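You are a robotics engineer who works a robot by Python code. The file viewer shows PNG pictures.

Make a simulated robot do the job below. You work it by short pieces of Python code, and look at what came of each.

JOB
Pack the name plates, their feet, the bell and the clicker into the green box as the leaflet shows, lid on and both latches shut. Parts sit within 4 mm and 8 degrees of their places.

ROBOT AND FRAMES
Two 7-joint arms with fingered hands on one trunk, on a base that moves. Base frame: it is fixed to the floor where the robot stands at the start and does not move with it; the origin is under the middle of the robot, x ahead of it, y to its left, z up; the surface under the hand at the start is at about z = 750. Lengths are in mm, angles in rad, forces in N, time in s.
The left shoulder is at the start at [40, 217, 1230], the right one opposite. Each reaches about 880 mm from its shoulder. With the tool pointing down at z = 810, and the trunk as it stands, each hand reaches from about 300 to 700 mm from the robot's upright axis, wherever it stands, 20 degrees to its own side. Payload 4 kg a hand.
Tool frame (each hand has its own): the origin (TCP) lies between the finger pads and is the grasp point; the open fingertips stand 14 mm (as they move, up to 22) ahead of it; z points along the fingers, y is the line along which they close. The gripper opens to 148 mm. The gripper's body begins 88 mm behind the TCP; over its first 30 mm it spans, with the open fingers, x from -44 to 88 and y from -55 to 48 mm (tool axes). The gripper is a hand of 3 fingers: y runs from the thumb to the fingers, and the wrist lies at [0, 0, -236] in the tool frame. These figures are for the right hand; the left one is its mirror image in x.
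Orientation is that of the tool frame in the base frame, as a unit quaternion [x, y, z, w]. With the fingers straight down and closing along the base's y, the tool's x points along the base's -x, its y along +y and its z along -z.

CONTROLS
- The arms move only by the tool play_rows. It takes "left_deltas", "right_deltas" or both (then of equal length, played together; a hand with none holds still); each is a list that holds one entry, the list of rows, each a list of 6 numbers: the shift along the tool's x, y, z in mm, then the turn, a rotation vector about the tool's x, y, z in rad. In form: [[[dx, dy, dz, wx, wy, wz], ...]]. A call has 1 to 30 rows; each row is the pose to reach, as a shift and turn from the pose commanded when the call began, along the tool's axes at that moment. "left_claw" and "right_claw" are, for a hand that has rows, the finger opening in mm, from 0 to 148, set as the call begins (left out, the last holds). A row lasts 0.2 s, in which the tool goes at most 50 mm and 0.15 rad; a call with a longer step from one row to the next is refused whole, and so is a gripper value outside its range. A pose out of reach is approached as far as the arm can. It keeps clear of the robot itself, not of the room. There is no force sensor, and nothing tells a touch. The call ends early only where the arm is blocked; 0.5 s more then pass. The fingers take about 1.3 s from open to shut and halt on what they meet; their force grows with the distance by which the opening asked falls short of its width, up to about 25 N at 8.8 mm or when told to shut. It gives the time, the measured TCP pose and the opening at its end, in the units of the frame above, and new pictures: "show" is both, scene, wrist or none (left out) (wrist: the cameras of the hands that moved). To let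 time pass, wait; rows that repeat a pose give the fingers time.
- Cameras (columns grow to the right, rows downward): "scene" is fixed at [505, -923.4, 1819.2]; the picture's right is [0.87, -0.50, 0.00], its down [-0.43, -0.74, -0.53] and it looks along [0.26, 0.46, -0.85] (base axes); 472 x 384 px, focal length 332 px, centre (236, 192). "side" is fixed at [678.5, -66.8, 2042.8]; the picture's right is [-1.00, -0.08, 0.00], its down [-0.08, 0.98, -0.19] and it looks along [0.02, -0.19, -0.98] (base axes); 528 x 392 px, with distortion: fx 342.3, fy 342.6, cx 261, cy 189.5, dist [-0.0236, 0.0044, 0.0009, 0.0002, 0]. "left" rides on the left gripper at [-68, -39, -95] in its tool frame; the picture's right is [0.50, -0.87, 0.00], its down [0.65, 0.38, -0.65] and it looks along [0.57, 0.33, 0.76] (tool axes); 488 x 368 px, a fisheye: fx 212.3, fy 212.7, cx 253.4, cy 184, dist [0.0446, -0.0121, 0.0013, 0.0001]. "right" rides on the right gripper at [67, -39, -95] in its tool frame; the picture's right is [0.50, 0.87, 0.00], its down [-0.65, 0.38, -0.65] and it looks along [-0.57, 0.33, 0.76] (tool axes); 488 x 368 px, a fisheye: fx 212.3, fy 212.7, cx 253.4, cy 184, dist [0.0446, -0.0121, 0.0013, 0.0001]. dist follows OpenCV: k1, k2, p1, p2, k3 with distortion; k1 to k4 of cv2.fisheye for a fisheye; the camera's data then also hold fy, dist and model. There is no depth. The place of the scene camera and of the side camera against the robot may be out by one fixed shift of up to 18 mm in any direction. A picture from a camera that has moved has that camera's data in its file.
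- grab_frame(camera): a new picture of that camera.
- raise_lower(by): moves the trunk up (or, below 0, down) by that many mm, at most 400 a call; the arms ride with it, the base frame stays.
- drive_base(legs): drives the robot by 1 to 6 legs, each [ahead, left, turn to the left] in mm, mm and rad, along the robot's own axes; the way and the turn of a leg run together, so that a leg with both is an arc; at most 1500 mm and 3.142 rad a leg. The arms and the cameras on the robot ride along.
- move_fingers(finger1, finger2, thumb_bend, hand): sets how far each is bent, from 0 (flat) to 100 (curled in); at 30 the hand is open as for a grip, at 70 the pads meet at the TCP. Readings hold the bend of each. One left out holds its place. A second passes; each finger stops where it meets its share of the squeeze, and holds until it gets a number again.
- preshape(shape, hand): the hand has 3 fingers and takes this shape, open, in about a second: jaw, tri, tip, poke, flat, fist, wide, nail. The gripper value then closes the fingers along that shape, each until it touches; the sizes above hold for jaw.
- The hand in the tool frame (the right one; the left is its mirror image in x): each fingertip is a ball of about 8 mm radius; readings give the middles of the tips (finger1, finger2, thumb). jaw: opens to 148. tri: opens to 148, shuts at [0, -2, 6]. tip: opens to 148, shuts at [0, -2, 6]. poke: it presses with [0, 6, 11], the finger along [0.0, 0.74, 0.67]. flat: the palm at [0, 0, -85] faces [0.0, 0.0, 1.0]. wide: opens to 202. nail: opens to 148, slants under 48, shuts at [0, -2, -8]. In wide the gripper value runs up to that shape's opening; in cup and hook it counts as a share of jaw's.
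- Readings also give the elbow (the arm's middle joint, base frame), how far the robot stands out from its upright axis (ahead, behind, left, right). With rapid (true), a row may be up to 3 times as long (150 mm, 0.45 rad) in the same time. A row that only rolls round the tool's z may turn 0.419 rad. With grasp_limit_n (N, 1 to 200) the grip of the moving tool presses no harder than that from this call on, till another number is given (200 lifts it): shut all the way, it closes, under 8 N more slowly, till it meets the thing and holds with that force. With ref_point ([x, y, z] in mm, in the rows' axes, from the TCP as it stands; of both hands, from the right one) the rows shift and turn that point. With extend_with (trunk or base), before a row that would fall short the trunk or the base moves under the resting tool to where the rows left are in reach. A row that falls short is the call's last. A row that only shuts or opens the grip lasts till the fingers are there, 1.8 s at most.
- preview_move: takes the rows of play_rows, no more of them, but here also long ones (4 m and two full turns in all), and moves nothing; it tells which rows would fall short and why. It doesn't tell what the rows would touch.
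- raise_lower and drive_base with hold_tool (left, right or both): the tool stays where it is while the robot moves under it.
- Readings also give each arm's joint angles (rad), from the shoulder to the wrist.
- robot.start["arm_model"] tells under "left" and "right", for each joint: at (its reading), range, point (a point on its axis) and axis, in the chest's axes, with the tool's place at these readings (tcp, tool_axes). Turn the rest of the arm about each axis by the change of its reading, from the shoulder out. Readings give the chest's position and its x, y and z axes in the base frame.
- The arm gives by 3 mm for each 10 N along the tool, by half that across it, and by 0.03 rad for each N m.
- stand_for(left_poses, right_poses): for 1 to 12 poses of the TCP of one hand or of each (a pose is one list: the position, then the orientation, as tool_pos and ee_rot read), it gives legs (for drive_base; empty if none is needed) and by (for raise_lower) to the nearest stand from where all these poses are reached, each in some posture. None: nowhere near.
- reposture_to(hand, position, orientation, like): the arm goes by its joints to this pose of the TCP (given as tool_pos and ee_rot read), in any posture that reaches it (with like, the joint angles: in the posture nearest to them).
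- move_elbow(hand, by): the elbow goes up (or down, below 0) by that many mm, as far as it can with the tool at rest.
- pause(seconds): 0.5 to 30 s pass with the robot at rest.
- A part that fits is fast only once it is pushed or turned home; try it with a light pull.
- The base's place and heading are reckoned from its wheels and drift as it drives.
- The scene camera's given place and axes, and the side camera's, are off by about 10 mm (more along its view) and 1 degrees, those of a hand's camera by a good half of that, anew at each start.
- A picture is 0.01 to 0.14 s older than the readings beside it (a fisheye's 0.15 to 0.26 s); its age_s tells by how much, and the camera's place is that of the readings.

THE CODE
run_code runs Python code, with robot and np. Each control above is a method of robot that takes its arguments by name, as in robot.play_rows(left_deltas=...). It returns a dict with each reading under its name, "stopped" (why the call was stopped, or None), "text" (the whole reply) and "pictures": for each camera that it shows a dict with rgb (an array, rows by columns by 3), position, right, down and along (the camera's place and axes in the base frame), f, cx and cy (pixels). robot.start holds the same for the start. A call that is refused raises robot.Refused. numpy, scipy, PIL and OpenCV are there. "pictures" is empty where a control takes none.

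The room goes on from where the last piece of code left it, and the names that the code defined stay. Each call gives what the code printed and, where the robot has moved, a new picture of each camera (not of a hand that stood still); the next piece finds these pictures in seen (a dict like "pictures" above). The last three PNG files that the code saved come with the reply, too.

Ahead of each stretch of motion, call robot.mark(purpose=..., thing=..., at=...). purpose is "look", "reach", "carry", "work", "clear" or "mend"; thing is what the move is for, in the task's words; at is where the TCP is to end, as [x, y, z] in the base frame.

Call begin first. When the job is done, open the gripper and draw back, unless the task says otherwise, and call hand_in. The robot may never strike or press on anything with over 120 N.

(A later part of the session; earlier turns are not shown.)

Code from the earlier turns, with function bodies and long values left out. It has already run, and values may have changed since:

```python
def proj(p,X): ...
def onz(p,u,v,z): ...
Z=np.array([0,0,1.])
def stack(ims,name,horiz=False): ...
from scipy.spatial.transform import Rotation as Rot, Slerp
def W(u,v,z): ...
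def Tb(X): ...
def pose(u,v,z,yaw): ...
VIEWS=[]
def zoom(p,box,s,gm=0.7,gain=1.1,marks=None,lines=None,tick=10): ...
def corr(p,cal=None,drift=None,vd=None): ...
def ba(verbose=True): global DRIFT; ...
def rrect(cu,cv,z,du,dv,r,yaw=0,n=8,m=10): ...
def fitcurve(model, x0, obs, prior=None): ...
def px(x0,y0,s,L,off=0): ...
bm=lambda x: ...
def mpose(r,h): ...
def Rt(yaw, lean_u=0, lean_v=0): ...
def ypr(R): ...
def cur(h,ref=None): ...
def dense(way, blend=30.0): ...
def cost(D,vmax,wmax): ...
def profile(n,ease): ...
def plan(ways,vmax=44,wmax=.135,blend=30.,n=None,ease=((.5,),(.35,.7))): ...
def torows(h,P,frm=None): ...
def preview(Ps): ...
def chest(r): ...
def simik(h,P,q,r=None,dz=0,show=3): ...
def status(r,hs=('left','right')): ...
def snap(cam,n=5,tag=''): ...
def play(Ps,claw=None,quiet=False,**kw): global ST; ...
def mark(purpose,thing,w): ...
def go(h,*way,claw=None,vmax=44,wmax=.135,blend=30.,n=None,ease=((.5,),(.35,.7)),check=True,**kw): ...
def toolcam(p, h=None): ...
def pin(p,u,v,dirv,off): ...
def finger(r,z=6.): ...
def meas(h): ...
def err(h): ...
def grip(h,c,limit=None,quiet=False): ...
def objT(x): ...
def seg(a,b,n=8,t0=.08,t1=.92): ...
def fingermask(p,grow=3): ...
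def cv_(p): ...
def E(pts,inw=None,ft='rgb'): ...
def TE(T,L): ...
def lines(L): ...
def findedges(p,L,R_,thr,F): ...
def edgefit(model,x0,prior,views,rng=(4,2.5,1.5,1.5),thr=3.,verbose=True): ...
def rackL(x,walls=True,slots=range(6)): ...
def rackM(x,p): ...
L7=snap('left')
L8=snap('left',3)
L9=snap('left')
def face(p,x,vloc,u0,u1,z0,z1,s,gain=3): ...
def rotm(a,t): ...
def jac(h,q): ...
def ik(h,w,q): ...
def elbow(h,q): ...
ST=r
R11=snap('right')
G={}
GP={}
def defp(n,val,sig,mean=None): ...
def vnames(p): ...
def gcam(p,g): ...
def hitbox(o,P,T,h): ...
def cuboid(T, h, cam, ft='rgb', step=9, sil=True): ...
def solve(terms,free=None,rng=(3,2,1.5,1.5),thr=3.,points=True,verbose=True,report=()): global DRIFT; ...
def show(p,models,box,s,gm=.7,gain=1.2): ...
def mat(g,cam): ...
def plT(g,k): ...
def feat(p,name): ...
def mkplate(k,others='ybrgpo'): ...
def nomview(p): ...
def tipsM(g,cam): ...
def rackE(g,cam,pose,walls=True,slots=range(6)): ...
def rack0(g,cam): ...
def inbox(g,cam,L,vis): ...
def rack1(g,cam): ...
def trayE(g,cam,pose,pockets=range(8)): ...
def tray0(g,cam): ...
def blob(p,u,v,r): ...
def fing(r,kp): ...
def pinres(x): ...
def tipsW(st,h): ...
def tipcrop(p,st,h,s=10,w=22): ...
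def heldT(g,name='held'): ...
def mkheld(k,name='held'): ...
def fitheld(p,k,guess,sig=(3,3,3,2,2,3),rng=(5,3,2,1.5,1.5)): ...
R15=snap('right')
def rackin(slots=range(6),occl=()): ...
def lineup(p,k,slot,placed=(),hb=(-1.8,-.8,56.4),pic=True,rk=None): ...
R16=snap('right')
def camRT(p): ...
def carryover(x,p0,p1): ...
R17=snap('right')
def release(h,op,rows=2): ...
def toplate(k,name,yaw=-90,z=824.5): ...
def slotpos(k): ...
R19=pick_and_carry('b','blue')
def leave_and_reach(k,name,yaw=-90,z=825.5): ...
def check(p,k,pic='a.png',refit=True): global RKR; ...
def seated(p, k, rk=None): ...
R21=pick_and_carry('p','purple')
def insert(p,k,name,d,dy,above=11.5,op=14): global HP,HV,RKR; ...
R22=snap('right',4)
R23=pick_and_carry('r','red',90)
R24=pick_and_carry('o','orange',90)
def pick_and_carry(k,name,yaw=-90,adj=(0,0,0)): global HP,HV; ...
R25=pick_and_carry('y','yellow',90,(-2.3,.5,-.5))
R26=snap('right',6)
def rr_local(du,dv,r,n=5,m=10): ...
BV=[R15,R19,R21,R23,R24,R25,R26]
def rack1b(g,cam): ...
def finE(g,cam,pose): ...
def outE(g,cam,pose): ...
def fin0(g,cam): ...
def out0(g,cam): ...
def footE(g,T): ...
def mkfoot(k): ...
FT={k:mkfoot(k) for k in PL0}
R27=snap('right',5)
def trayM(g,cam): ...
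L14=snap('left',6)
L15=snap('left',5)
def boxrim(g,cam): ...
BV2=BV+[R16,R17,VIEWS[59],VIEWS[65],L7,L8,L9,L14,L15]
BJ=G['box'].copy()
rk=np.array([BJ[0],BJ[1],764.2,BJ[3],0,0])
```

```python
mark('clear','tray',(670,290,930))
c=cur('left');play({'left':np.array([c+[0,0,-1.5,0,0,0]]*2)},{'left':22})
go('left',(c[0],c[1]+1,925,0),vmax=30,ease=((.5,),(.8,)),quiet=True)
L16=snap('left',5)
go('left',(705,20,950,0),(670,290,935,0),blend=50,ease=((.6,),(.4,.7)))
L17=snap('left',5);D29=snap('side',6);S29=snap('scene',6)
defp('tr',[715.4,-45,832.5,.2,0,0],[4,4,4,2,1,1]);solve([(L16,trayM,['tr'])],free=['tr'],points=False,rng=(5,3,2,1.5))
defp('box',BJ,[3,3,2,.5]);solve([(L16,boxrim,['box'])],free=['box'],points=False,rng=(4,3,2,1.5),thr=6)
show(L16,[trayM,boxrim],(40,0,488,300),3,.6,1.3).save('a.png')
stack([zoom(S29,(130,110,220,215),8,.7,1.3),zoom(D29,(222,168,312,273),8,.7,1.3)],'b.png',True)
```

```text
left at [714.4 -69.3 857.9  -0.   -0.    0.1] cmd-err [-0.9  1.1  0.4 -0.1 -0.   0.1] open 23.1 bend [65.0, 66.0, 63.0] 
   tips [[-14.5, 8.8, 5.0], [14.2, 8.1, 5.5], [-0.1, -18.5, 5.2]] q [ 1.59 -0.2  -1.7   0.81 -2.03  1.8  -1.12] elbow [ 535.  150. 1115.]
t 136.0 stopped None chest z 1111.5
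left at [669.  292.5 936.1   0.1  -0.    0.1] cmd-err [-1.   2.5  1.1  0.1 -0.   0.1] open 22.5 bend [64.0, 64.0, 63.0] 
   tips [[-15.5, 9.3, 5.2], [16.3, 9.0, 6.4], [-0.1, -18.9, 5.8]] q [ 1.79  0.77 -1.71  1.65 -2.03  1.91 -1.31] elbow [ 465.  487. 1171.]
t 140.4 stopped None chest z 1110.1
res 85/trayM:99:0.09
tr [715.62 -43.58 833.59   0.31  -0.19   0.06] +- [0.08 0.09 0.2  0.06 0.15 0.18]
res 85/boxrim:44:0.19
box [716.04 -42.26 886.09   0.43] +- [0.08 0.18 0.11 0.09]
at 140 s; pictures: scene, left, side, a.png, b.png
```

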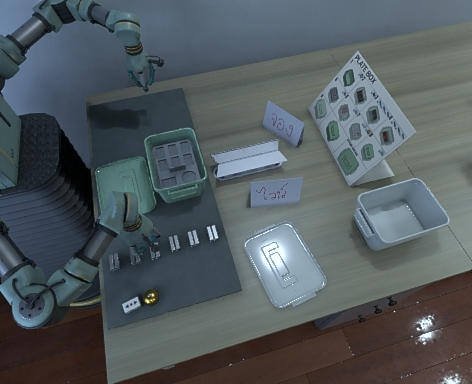

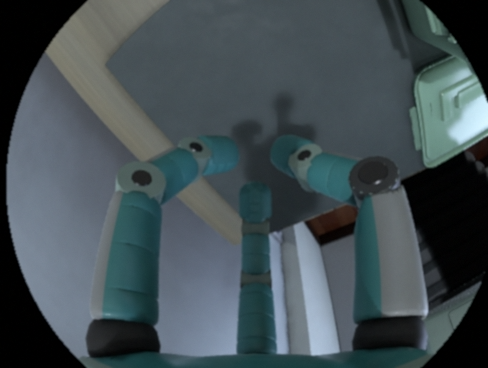

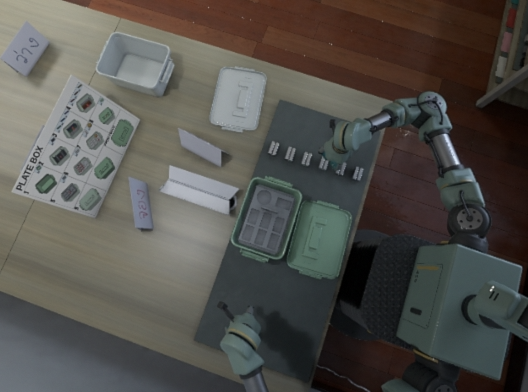

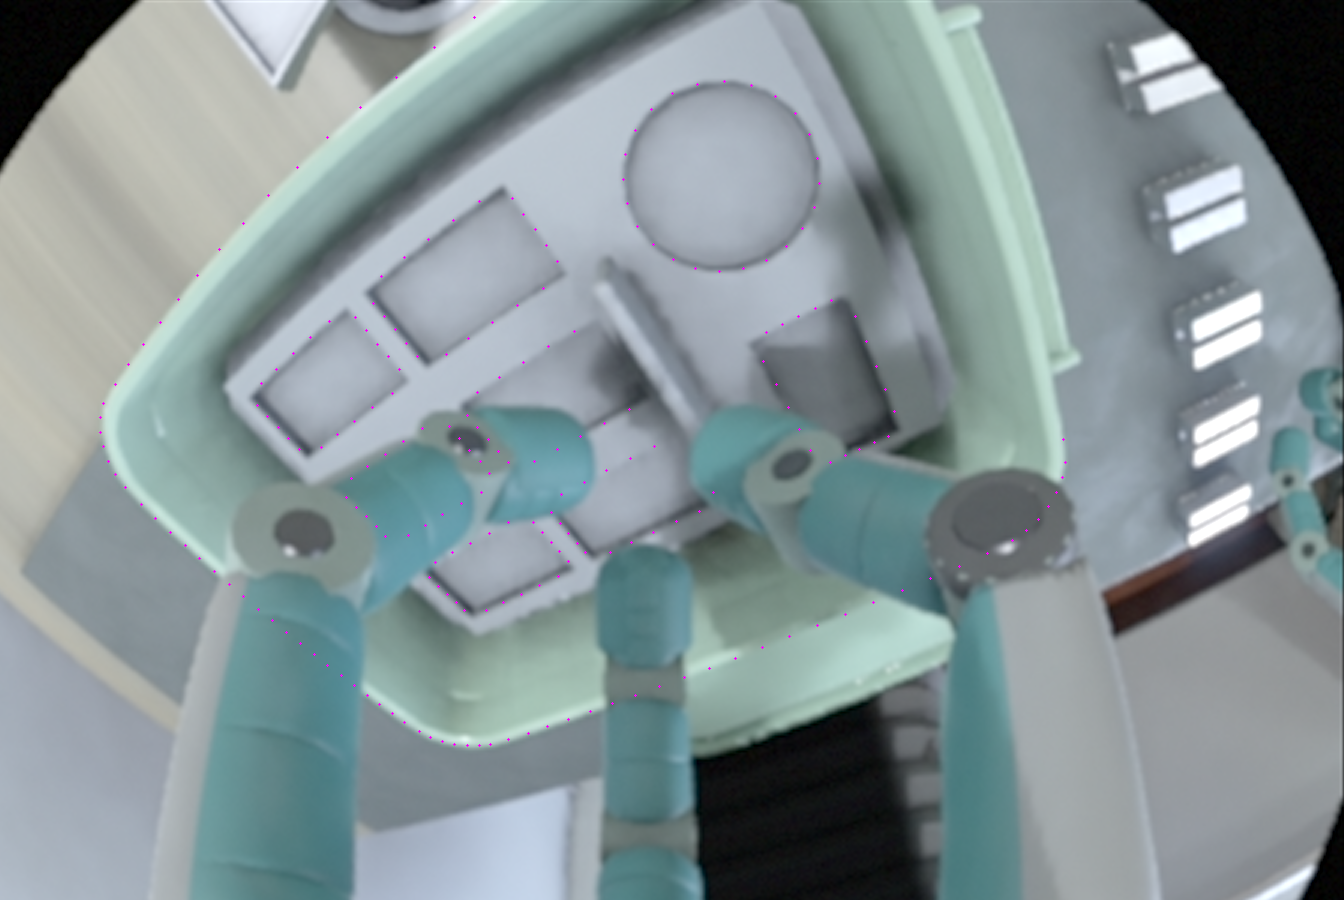

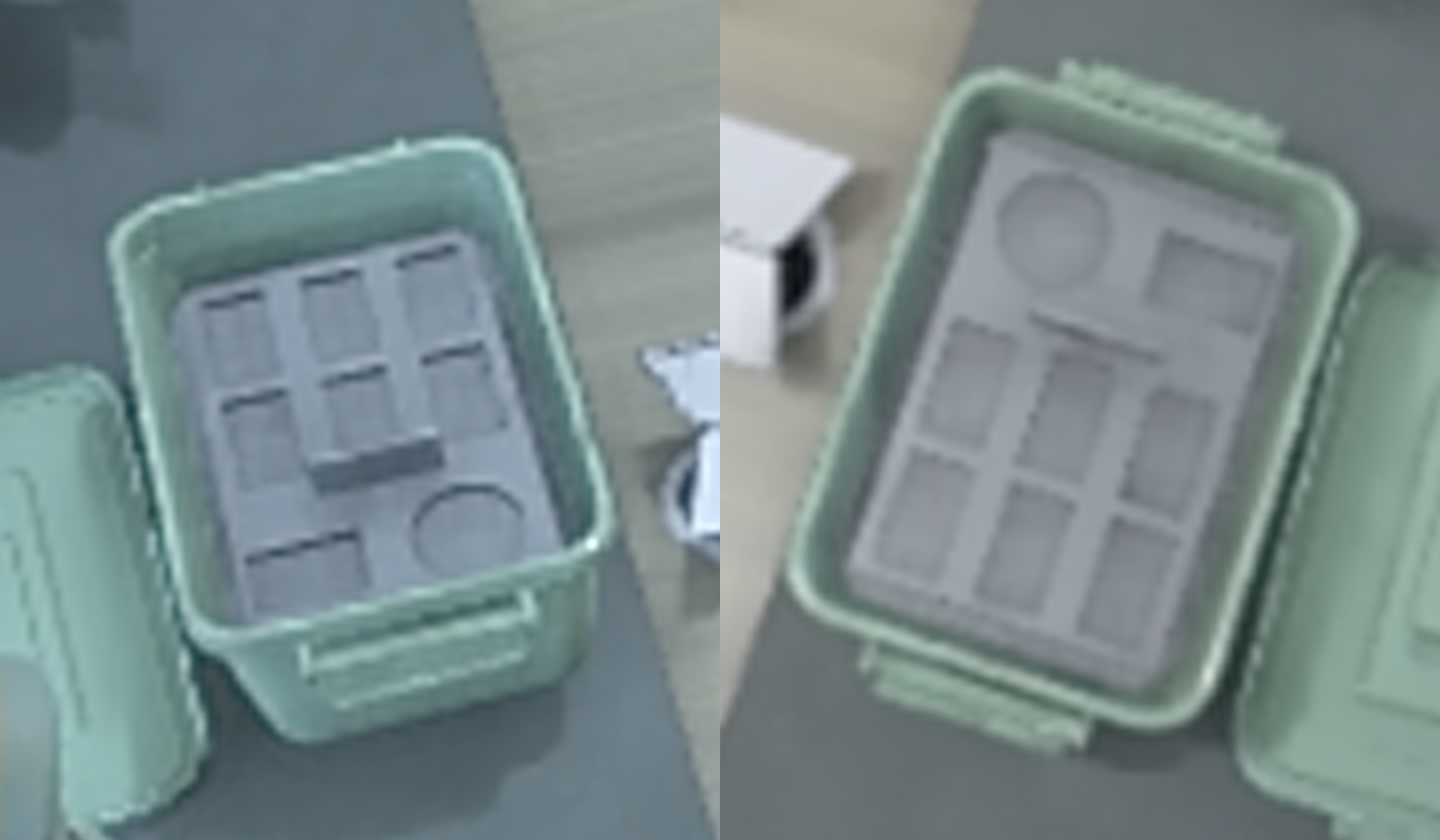

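```python
TR=np.array([BJ[0]-.4,BJ[1]-1.3,BJ[2]-52.5,BJ[3],0,0])
GP['fdim']=(G['fdim'].copy(),np.zeros(4))
for k in 'rgpb': GP['ft_'+k]=(G['ft_'+k].copy(),np.array([3,3,2.]))
solve([(R27,FT[k],['ft_'+k]) for k in 'rgp'],free=['ft_'+k for k in 'rgp'],points=False)
FTOP=G['mat'][2]+G['fdim'][3];print('foot top',FTOP)
def pose_for(point,local,yaw,lu=0,lv=0):
    # tool pose that puts the tool-frame point `local` at table point `point`
    return np.r_[Tb(W(*point)-Rt(yaw,lu,lv)@np.array(local,float)),yaw,lu,lv]
def footgrip(k,yaw,lean,dx=0):
    x=G['ft_'+k];return pose_for((x[0],x[1],FTOP-7),(dx,-14,5.8),yaw+x[2],lean)
def fingers(h,f=None,t=None,f2=None,quiet=False):
    global ST
    k={}
    if f is not None: k.update(finger1=f,finger2=f if f2 is None else f2)
    if t is not None: k['thumb_bend']=t
    ST=robot.move_fingers(hand=h,**k)
    if not quiet: status(ST,[h])
g=footgrip('r',90,-4);print(g.round(1));mark('reach','foot',g)
g[2]-=.8
go('right',g+[0,0,25,0,0,0],g,claw=62,vmax=20,blend=15,ease=((.4,.7),(.3,.6)))
R28=snap('right',4)
solve([(R28,FT['r'],['ft_r'])],free=['ft_r'],points=False)
pt,R=mpose(ST,'right');print('foot top centre in tool',(R.T@(W(*G['ft_r'][:2],FTOP)-pt)).round(1))
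show(R28,[FT['r']],(80,20,440,290),3.5).save('a.png')
```

```text
res 78/ftr:53:0.20 78/ftg:56:0.20 78/ftp:56:0.20
ft_r [ 578.91 -322.69   -0.1 ] +- [0.05 0.09 0.21]
ft_g [ 645.46 -314.53    0.67] +- [0.05 0.09 0.21]
ft_p [ 709.06 -314.39    0.74] +- [0.06 0.09 0.25]
foot top 784.5156954738565
[ 565.4 -322.7  784.3   89.9   -4.     0. ]
right at [ 565.2 -322.1  784.8   89.9   -4.2    0.1] cmd-err [-0.1  0.5  1.3  0.  -0.2  0.1] open 62.8 bend [54.0, 53.0, 53.0] 
   tips [[33.0, 18.9, 5.3], [-34.4, 18.9, 5.7], [-0.1, -39.1, 5.2]] q [ 0.96  1.06 -1.04  1.89  2.06 -2.09 -1.69] elbow [ 355. -487. 1010.]
t 142.1 stopped None chest z 1110.1
res 89/ftr:40:0.50
ft_r [ 579.8  -322.77   -0.34] +- [0.05 3.   0.19]
foot top centre in tool [  0.6 -14.6  -0.8]
at 142 s; pictures: scene, right, side, a.png
```

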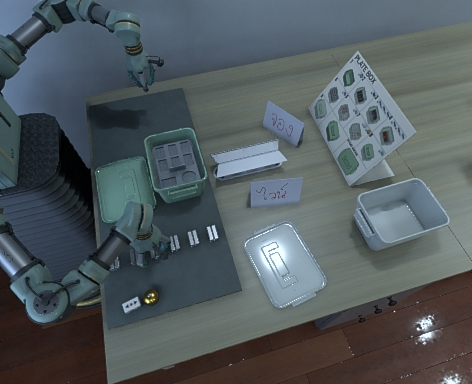

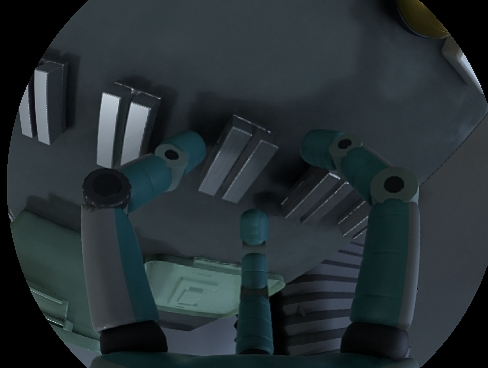

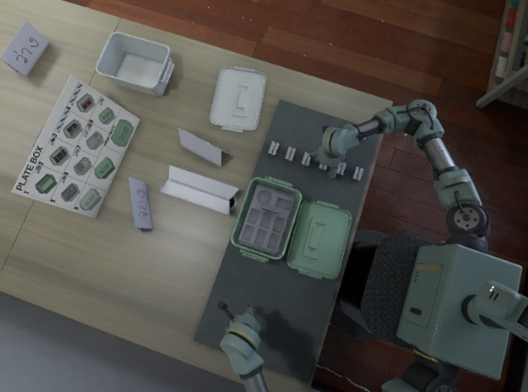

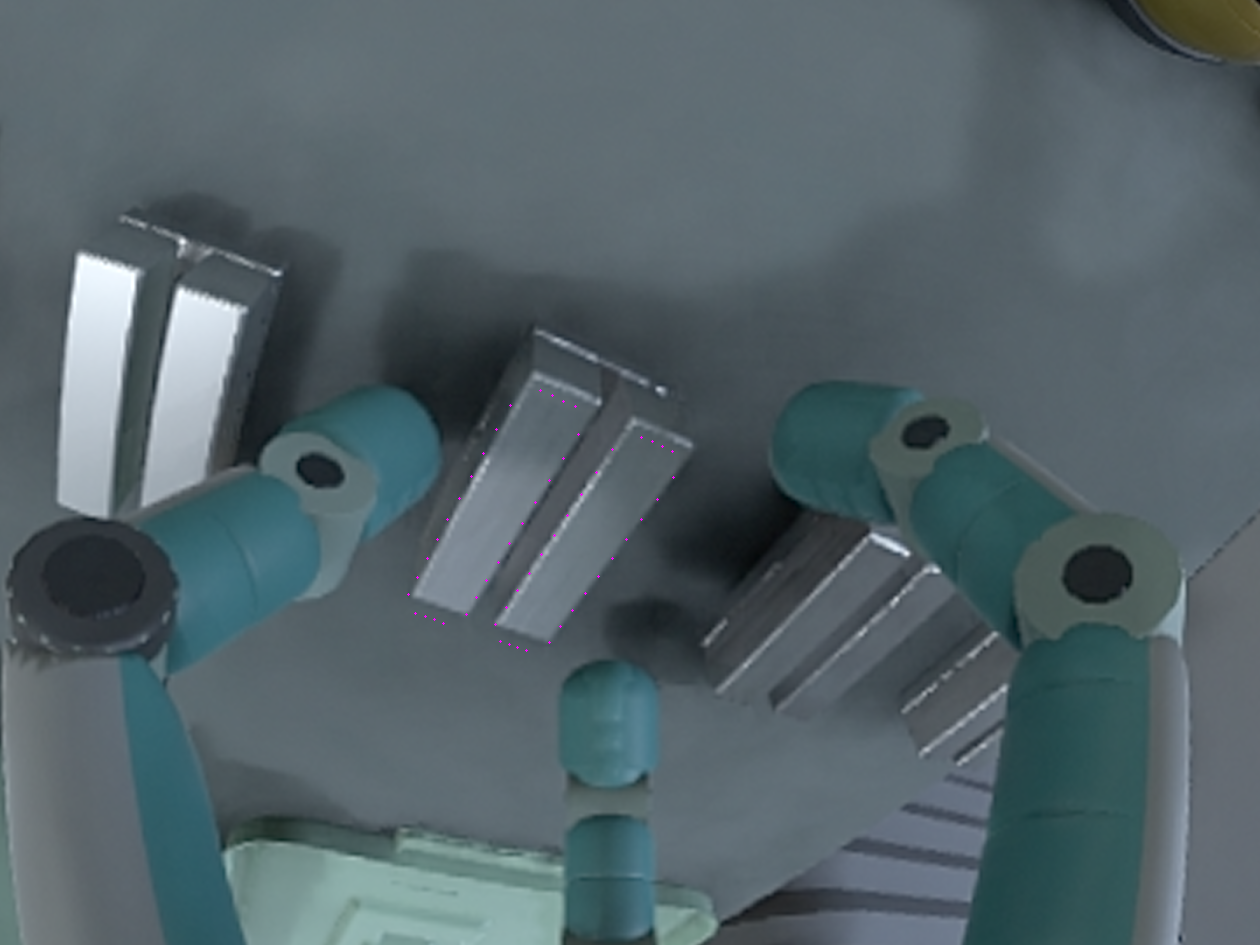

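```python
R29=snap('right',6);S29=snap('scene',4);D29=snap('side',4)
show(R29,[FT['r'],FT['g'],FT['b']],[0,0,488,368],2.4).save('a.png')
stack([zoom(corr(S29),[0,0,472,384],2),zoom(corr(D29),[0,0,528,392],2)],'b.png',True)
show(R29,[FT['r']],[190,110,330,250],7).save('c.png')
print(ST['right_fingertips'],meas('right'))
```

```text
[[33.0, 18.9, 5.3], [-34.4, 18.9, 5.7], [-0.1, -39.1, 5.2]] [ 565.21964691 -322.12961794  784.8          89.94100333   -4.17063343    0.06149794]
at 142 s; pictures: a.png, b.png, c.png
```

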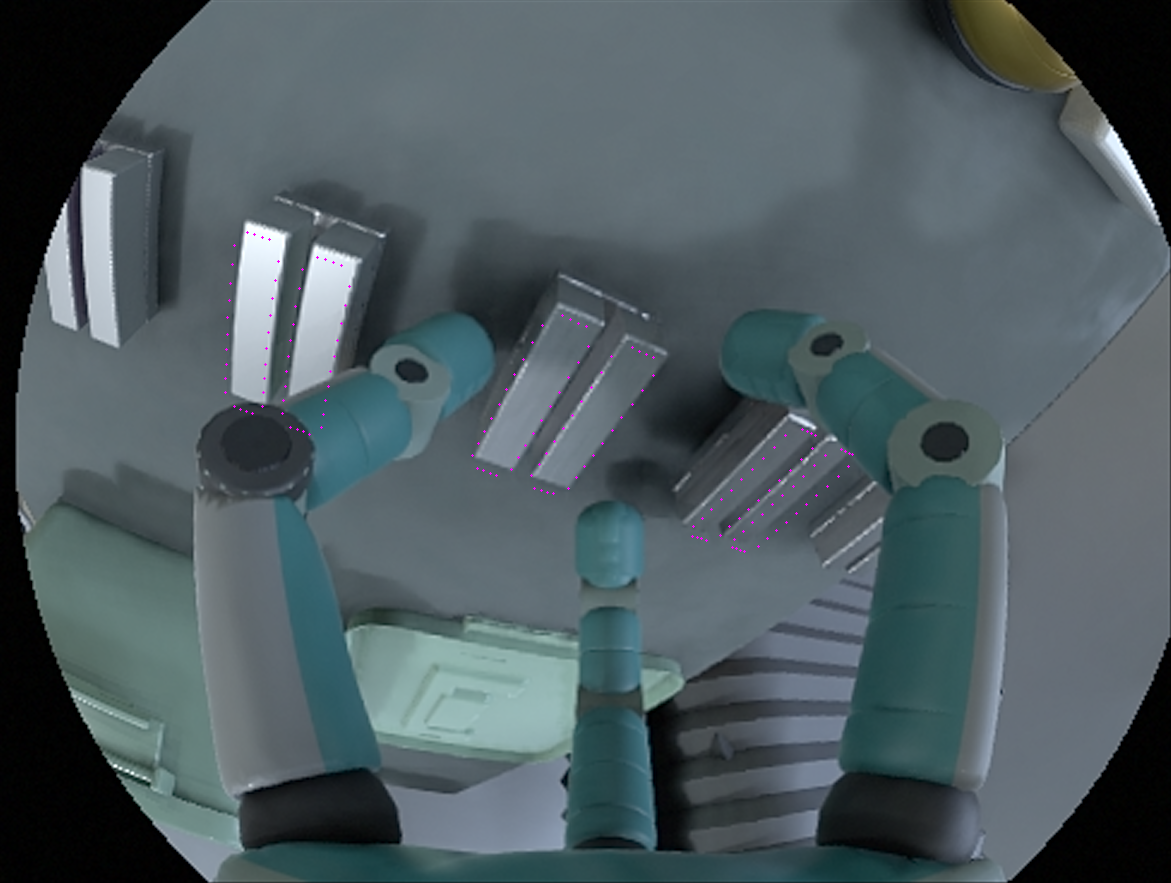

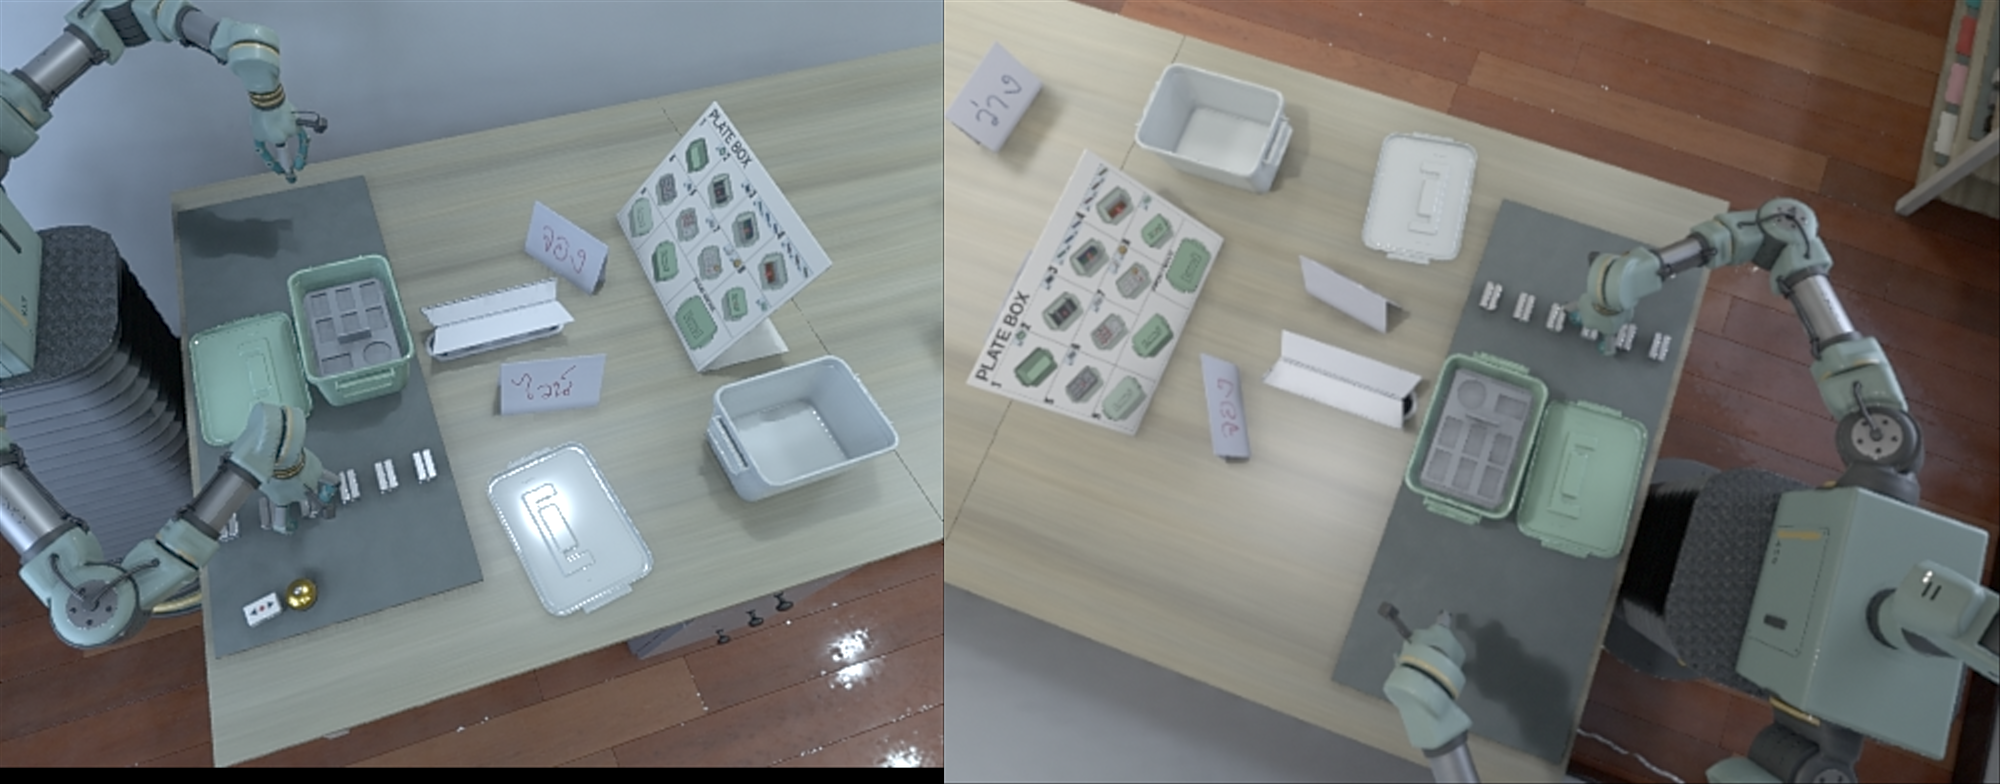

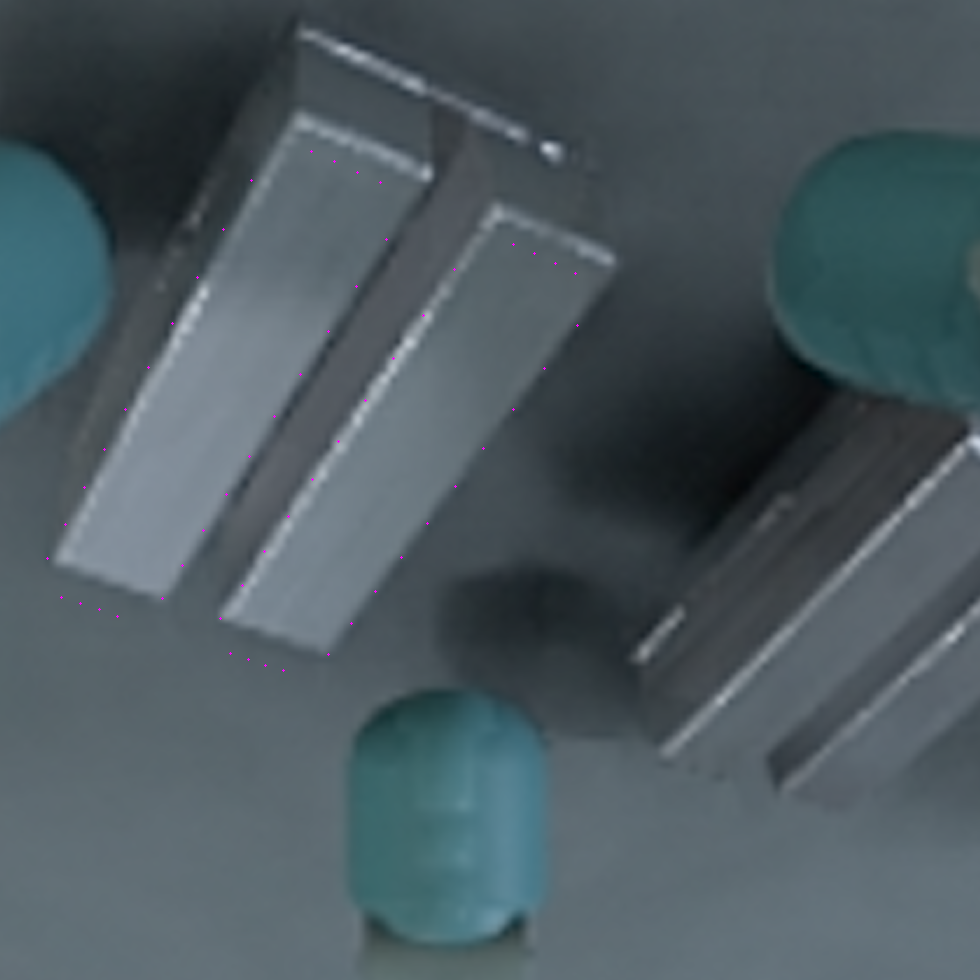

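```python
c=corr(R29)
pts={'nl':(300,115),'nli':(432,173),'nri':(496,205),'nr':(617,262),'fl':(52,560),'fli':(163,598),'fri':(220,618),'fr':(328,654)}
for z in (FTOP,FTOP+1.5):
    print(z,{k:Tb(onz(c,190+a/7,110+b/7,z))[:2].round(1).tolist() for k,(a,b) in pts.items()})
for z in (761.4,764,766,768,770):
    print(z,[Tb(onz(c,190+a/7,110+b/7,z))[:2].round(1).tolist() for a,b in[(302,33),(556,152)]])
print(Tb(c['position']))
zoom(c,[60,60,180,200],7,.6,1.3).save('a.png')
zoom(c,[200,100,300,170],12,.6,2).save('b.png')
```

```text
784.5156954738565 {'nl': [592.4, -349.4], 'nli': [582.3, -349.5], 'nri': [577.0, -349.4], 'nr': [566.7, -349.4], 'fl': [593.0, -302.4], 'fli': [582.7, -302.3], 'fri': [577.2, -302.2], 'fr': [566.5, -302.2]}
786.0156954738565 {'nl': [592.7, -350.1], 'nli': [582.8, -350.3], 'nri': [577.6, -350.1], 'nr': [567.4, -350.1], 'fl': [593.3, -303.9], 'fli': [583.2, -303.8], 'fri': [577.8, -303.7], 'fr': [567.2, -303.7]}
761.4 [[590.6, -345.3], [566.1, -345.5]]
764 [[591.1, -346.4], [567.2, -346.5]]
766 [[591.5, -347.2], [568.0, -347.4]]
768 [[591.9, -348.1], [568.8, -348.2]]
770 [[592.3, -348.9], [569.6, -349.0]]
[ 612.12000195 -392.27259839  874.52435578]
at 142 s; pictures: a.png, b.png
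```

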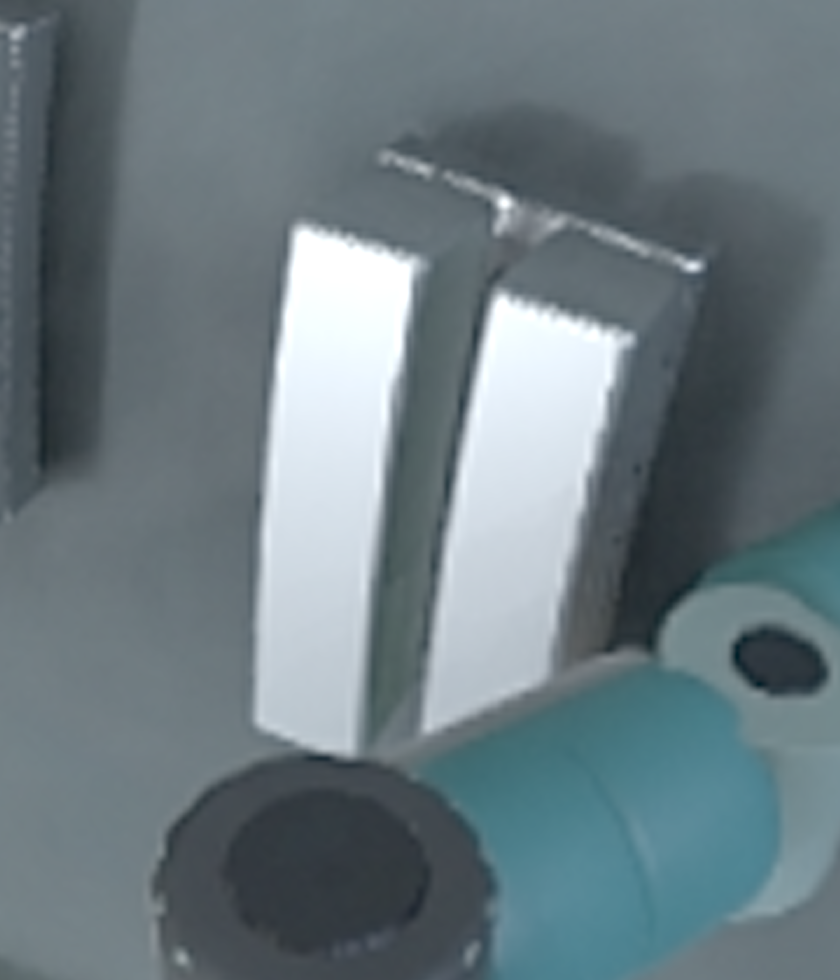

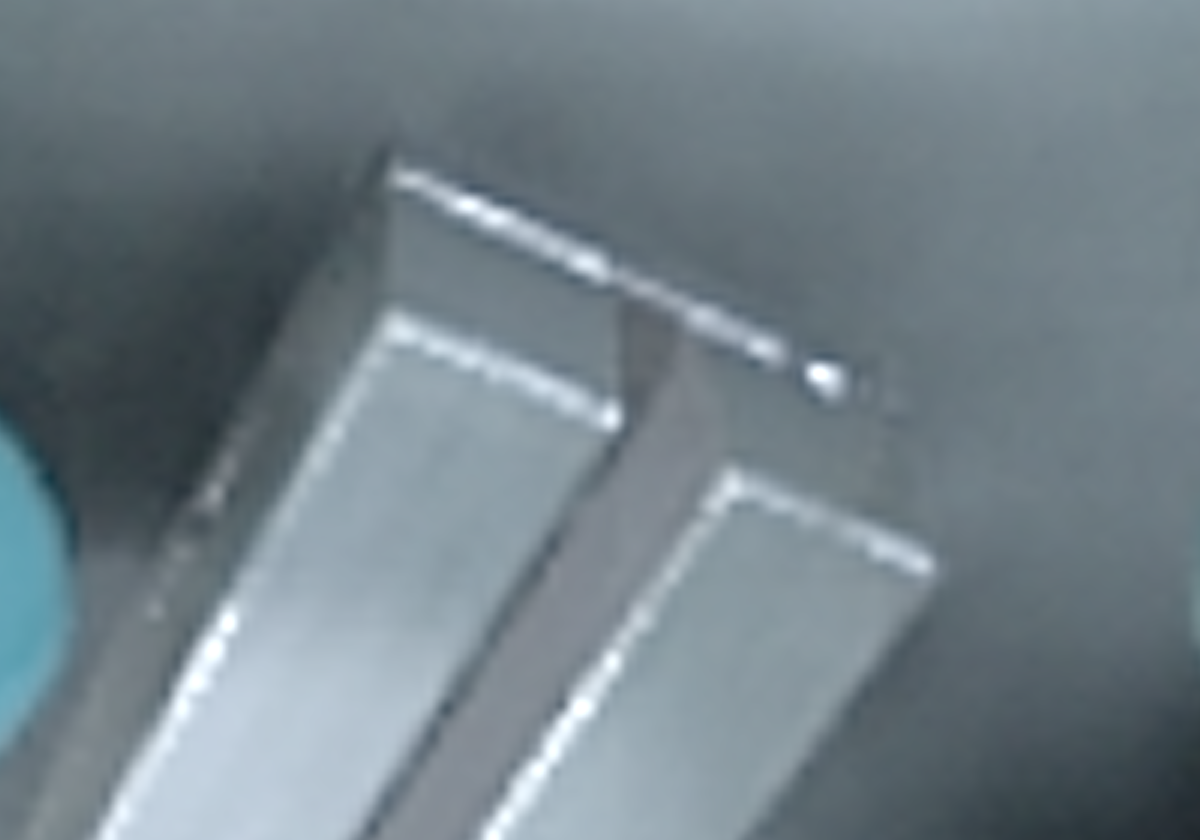

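```python
G['ft_r']=np.array([579.7,-325.8,0.])
fingers('right',f=69,t=60)
R30=snap('right',6)
stack([zoom(corr(R29),[190,110,330,250],5),zoom(corr(R30),[190,110,330,250],5)],'a.png',True)
```

```text
right at [ 565.2 -322.4  785.8   89.9   -4.    -0.1] cmd-err [-0.2  0.2  2.3  0.   0.  -0.1] open 29.2 bend [61.0, 61.0, 60.0] 
   tips [[18.0, 12.4, 11.0], [-18.1, 12.0, 11.3], [0.3, -28.4, 6.4]] q [ 0.96  1.07 -1.04  1.89  2.06 -2.09 -1.69] elbow [ 355. -487. 1010.]
t 143.3 stopped None chest z 1110.1
at 143 s; pictures: scene, right, side, a.png
```

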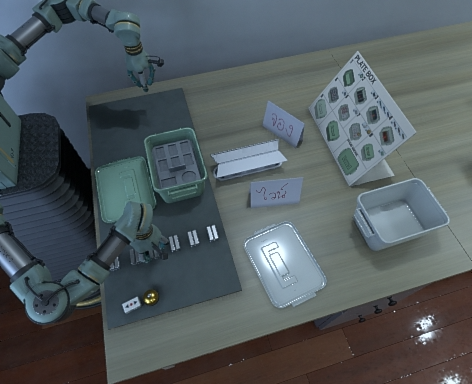

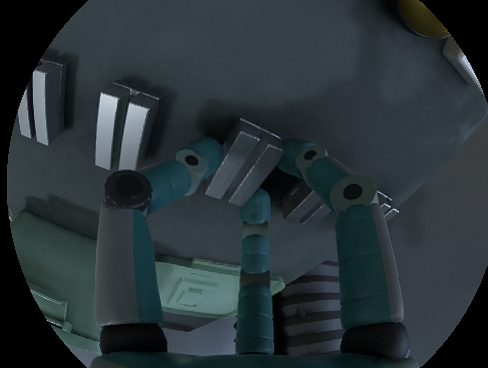

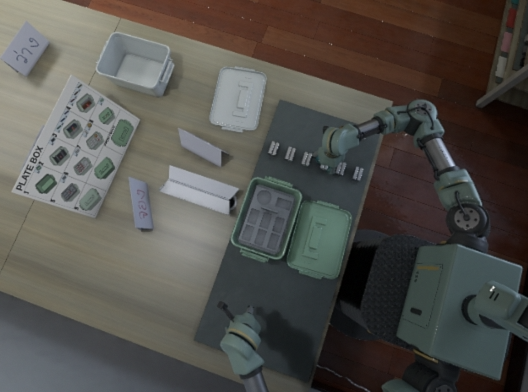

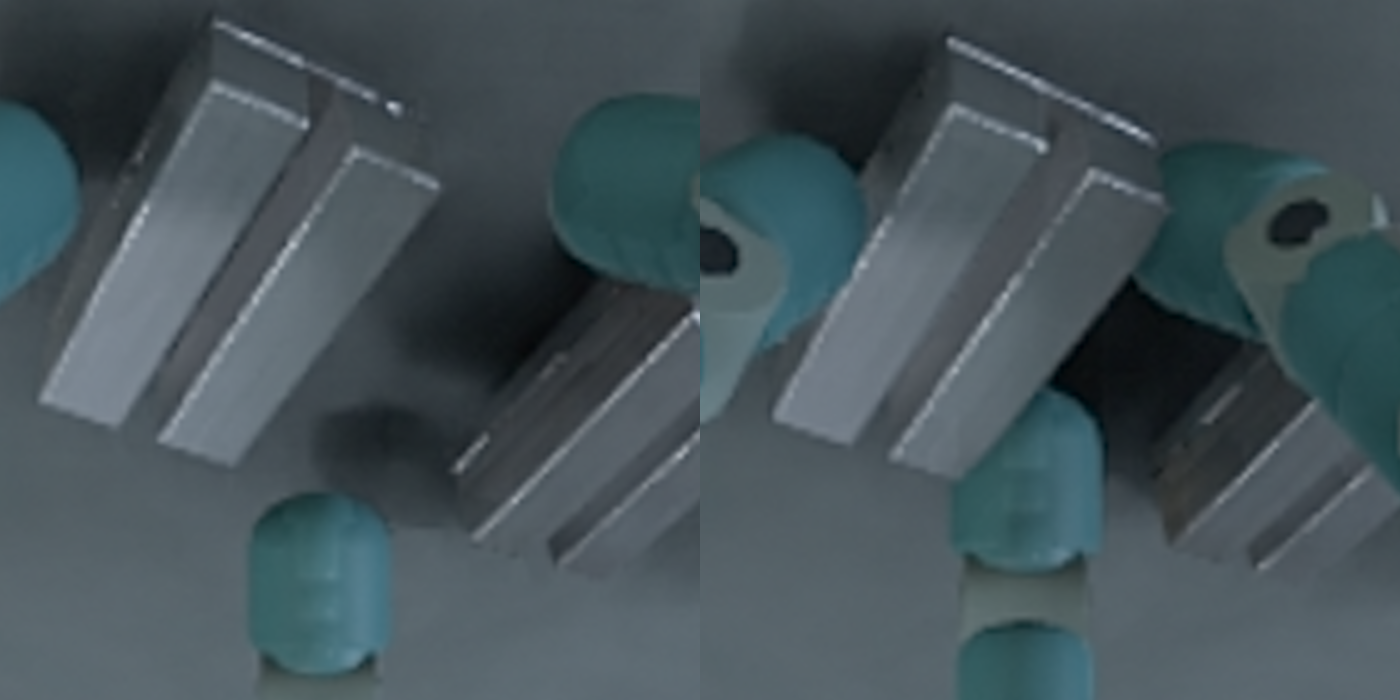

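```python
print([ (v['id'],v['cam'],Tb(v['position']).round().tolist()) for v in VIEWS[76:]])
G['ft_g'][1]-=3;G['ft_b'][1]-=3;G['ft_p'][1]-=3
G['fdim'][:2]=[26.3,47.4]
for k in 'ybrgpo': defp('ft_'+k,G['ft_'+k],[5,5,3])
defp('fdim',G['fdim'],[1,1.5,.5,1.5])
solve([(R27,FT[k],['ft_'+k,'fdim']) for k in 'brg']+[(R29,FT['r'],['ft_r','fdim'])],free=['ft_b','ft_r','ft_g','fdim','vd%d'%R27['id']],points=False,rng=(3,2,1.5,1.2),thr=5)
c=corr(R27);q=proj(c,np.array([W(*G['ft_'+k][:2],780) for k in 'ybrgpo']));print(q.round())
x0,y0=q[1:4].min(0)-40;x1,y1=q[1:4].max(0)+40
show(R27,[FT[k] for k in 'ybrgpo'],[int(x0),int(y0),int(x1),int(y1)],6).save('a.png')
show(R29,[FT[k] for k in 'ybrgpo'],[20,50,400,240],4).save('b.png')
```

```text
[(76, 'left', [578.0, 223.0, 968.0]), (77, 'left', [575.0, 220.0, 885.0]), (78, 'right', [601.0, -390.0, 943.0]), (79, 'side', [675.0, 99.0, 2043.0]), (80, 'left', [575.0, 219.0, 884.0]), (81, 'left', [780.0, -107.0, 989.0]), (82, 'side', [675.0, 99.0, 2043.0]), (83, 'scene', [713.0, -774.0, 1819.0]), (84, 'left', [783.0, -108.0, 955.0]), (85, 'left', [783.0, -106.0, 1020.0]), (86, 'left', [737.0, 252.0, 1031.0]), (87, 'side', [675.0, 99.0, 2043.0]), (88, 'scene', [713.0, -774.0, 1819.0]), (89, 'right', [612.0, -391.0, 874.0]), (90, 'right', [612.0, -391.0, 874.0]), (91, 'scene', [713.0, -774.0, 1819.0]), (92, 'side', [675.0, 99.0, 2043.0]), (93, 'right', [611.0, -391.0, 877.0])]
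res 78/ftb:22:0.20 78/ftr:53:0.19 78/ftg:56:0.19 90/ftr:56:0.10
ft_b [ 513.67 -324.62    0.17] +- [0.73 0.58 0.63]
fdim [27.17 49.06  5.31 20.44] +- [0.21 0.37 0.08 0.74]
ft_r [ 578.86 -324.08   -0.14] +- [0.27 0.54 0.12]
ft_g [ 646.11 -315.7     0.72] +- [0.23 0.62 0.24]
[[349. 182.]
 [300. 153.]
 [236. 120.]
 [158.  94.]
 [ 97.  67.]
 [ 46.  52.]]
at 143 s; pictures: a.png, b.png
```

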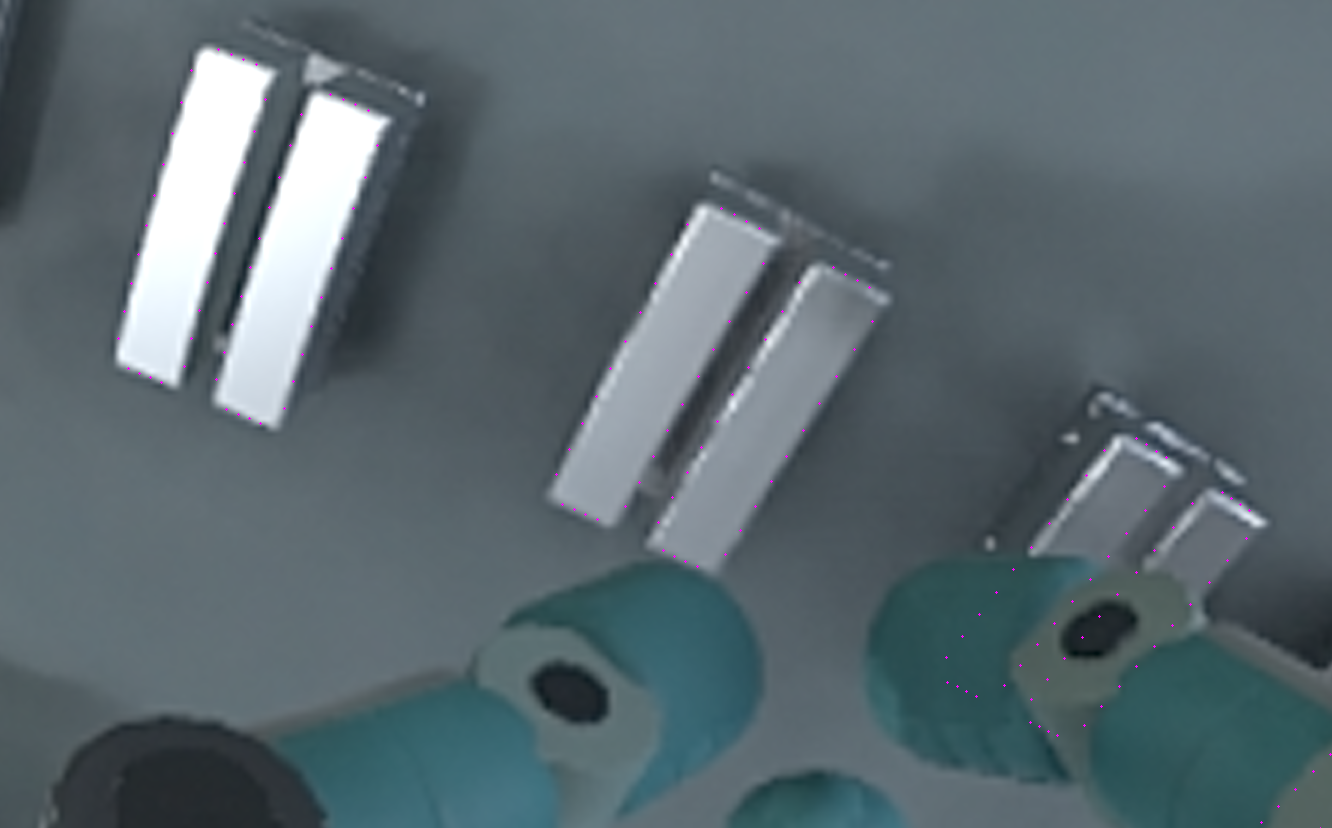

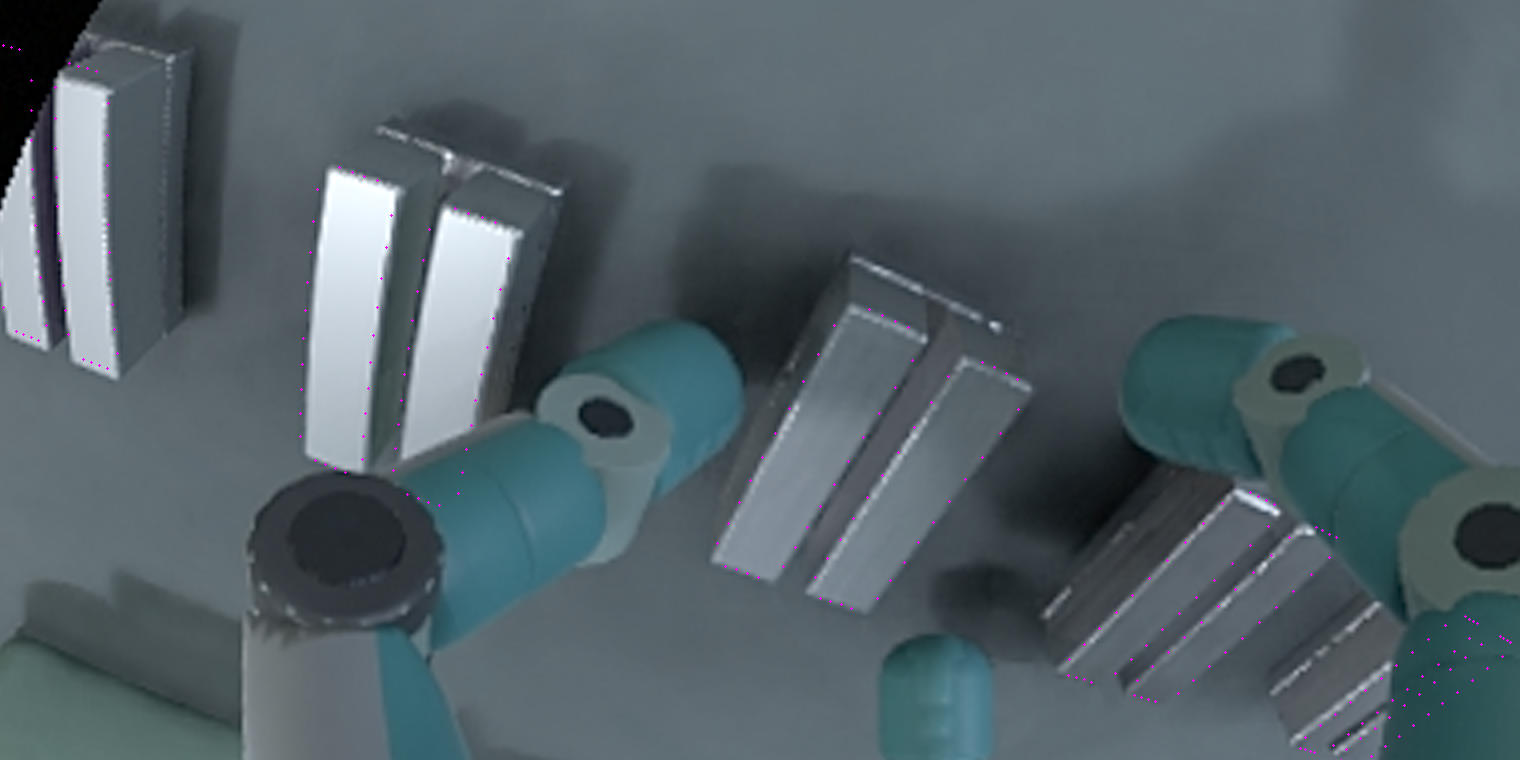

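```python
FTOP=G['mat'][2]+20.3;G['fdim']=np.array([27.2,49.1,5.3,20.3])
def heldF(g,cam): return footE(g,objT(g['hf']))
defp('hf',[573.5,-324.1,G['mat'][2],0,0,0],[4,3,.3,3,1,1])
solve([(R30,heldF,['hf'])],free=['hf'],points=False,rng=(5,3,2,1.2,1.2),thr=4)
show(R30,[heldF],[190,110,330,250],7).save('a.png')
def intool(x,st=None,h='right'):
    p,R=mpose(st or ST,h);T=objT(x);o=T(np.zeros(3));Ro=(T(np.eye(3))-o).T
    return R.T@(o-p),R.T@Ro
def place_pose(loc,target,yaw_ref):
    # tool pose that puts the held thing (loc=(t,R) in tool) at target 6-pose
    t,Rl=loc;T=objT(target);o=T(np.zeros(3));Ro=(T(np.eye(3))-o).T;R=Ro@Rl.T
    a=ypr(R);a[0]+=360*np.round((yaw_ref-a[0])/360);return np.r_[Tb(o-R@t),a]
loc=intool(G['hf']);print(loc[0],Rot.from_matrix(loc[1]).as_rotvec(degrees=True))
def pocket(i,j,tr=None):
    tr=TR if tr is None else tr;d=G['tdim'];return Tb(objT(tr)([i*d[2],d[3+j],d[10]]))
print(pocket(-1,1),pocket(-1,1,G['tr']))
w=place_pose(loc,[669,24.8,848,.28,0,0],90);print(w)
c0=cur('right')
ways=[[*c0[:2],830,*c0[3:]],[590,-265,935,*w[3:]],[w[0],w[1]-25,935,*w[3:]],[w[0],w[1],905,*w[3:]],w]
P=plan({'right':ways},blend=25)['right'];print(P.round())
simik('right',P,ST['right_joint angles'],show=2);preview({'right':P});
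```

```text
res 93/heldF:38:0.20
hf [ 572.21 -321.39  761.95   -0.44    2.12    0.59] +- [0.29 0.3  0.27 0.21 0.34 0.68]
[-1.09381878 -8.6565386  23.30424103] [-124.8069694   124.13909094    1.28331601]
[668.81069497  24.31931001 842.50063416] [669.27200224  25.36198167 843.3764918 ]
[661.74352476  24.53769021 871.80114515  90.58742824  -3.37608931  -2.23760868]
[[ 565. -323.  805.   90.   -4.   -0.]
 [ 569. -313.  847.   90.   -4.   -0.]
 [ 578. -293.  885.   90.   -4.   -1.]
 [ 587. -271.  922.   91.   -3.   -2.]
 [ 599. -233.  935.   91.   -3.   -2.]
 [ 610. -191.  935.   91.   -3.   -2.]
 [ 622. -148.  935.   91.   -3.   -2.]
 [ 633. -106.  935.   91.   -3.   -2.]
 [ 645.  -64.  935.   91.   -3.   -2.]
 [ 656.  -22.  935.   91.   -3.   -2.]
 [ 662.   15.  916.   91.   -3.   -2.]
 [ 662.   24.  887.   91.   -3.   -2.]
 [ 662.   25.  872.   91.   -3.   -2.]]
0 [ 565. -323.  805.   90.   -4.   -0.] [ 1.02  1.07 -1.05  1.89  2.12 -2.13 -1.66] elbow [ 356. -486. 1020.] err 0.0
2 [ 578. -293.  885.   90.   -4.   -1.] [ 1.3   1.01 -1.17  1.91  2.39 -2.32 -1.42] elbow [ 392. -474. 1065.] err 0.0
4 [ 599. -233.  935.   91.   -3.   -2.] [ 1.51  0.85 -1.29  1.87  2.54 -2.39 -1.24] elbow [ 442. -435. 1104.] err 0.0
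6 [ 622. -148.  935.   91.   -3.   -2.] [ 1.54  0.63 -1.33  1.77  2.51 -2.36 -1.13] elbow [ 493. -371. 1108.] err 0.0
8 [645. -64. 935.  91.  -3.  -2.] [ 1.55  0.4  -1.35  1.6   2.47 -2.34 -1.09] elbow [ 529. -295. 1111.] err 0.0
10 [662.  15. 916.  91.  -3.  -2.] [ 1.51  0.18 -1.34  1.4   2.37 -2.32 -1.1 ] elbow [ 546. -218. 1097.] err 0.0
12 [662.  25. 872.  91.  -3.  -2.] [ 1.41  0.16 -1.32  1.38  2.25 -2.29 -1.13] elbow [ 544. -208. 1061.] err 0.0
every row is in reach
right fingertips at the last pose, as now bent (base frame): [[632.0, -152.0, 862.0], [640.0, -117.0, 861.0], [675.0, -143.0, 863.0]]
at 143 s; pictures: scene, side, a.png
```

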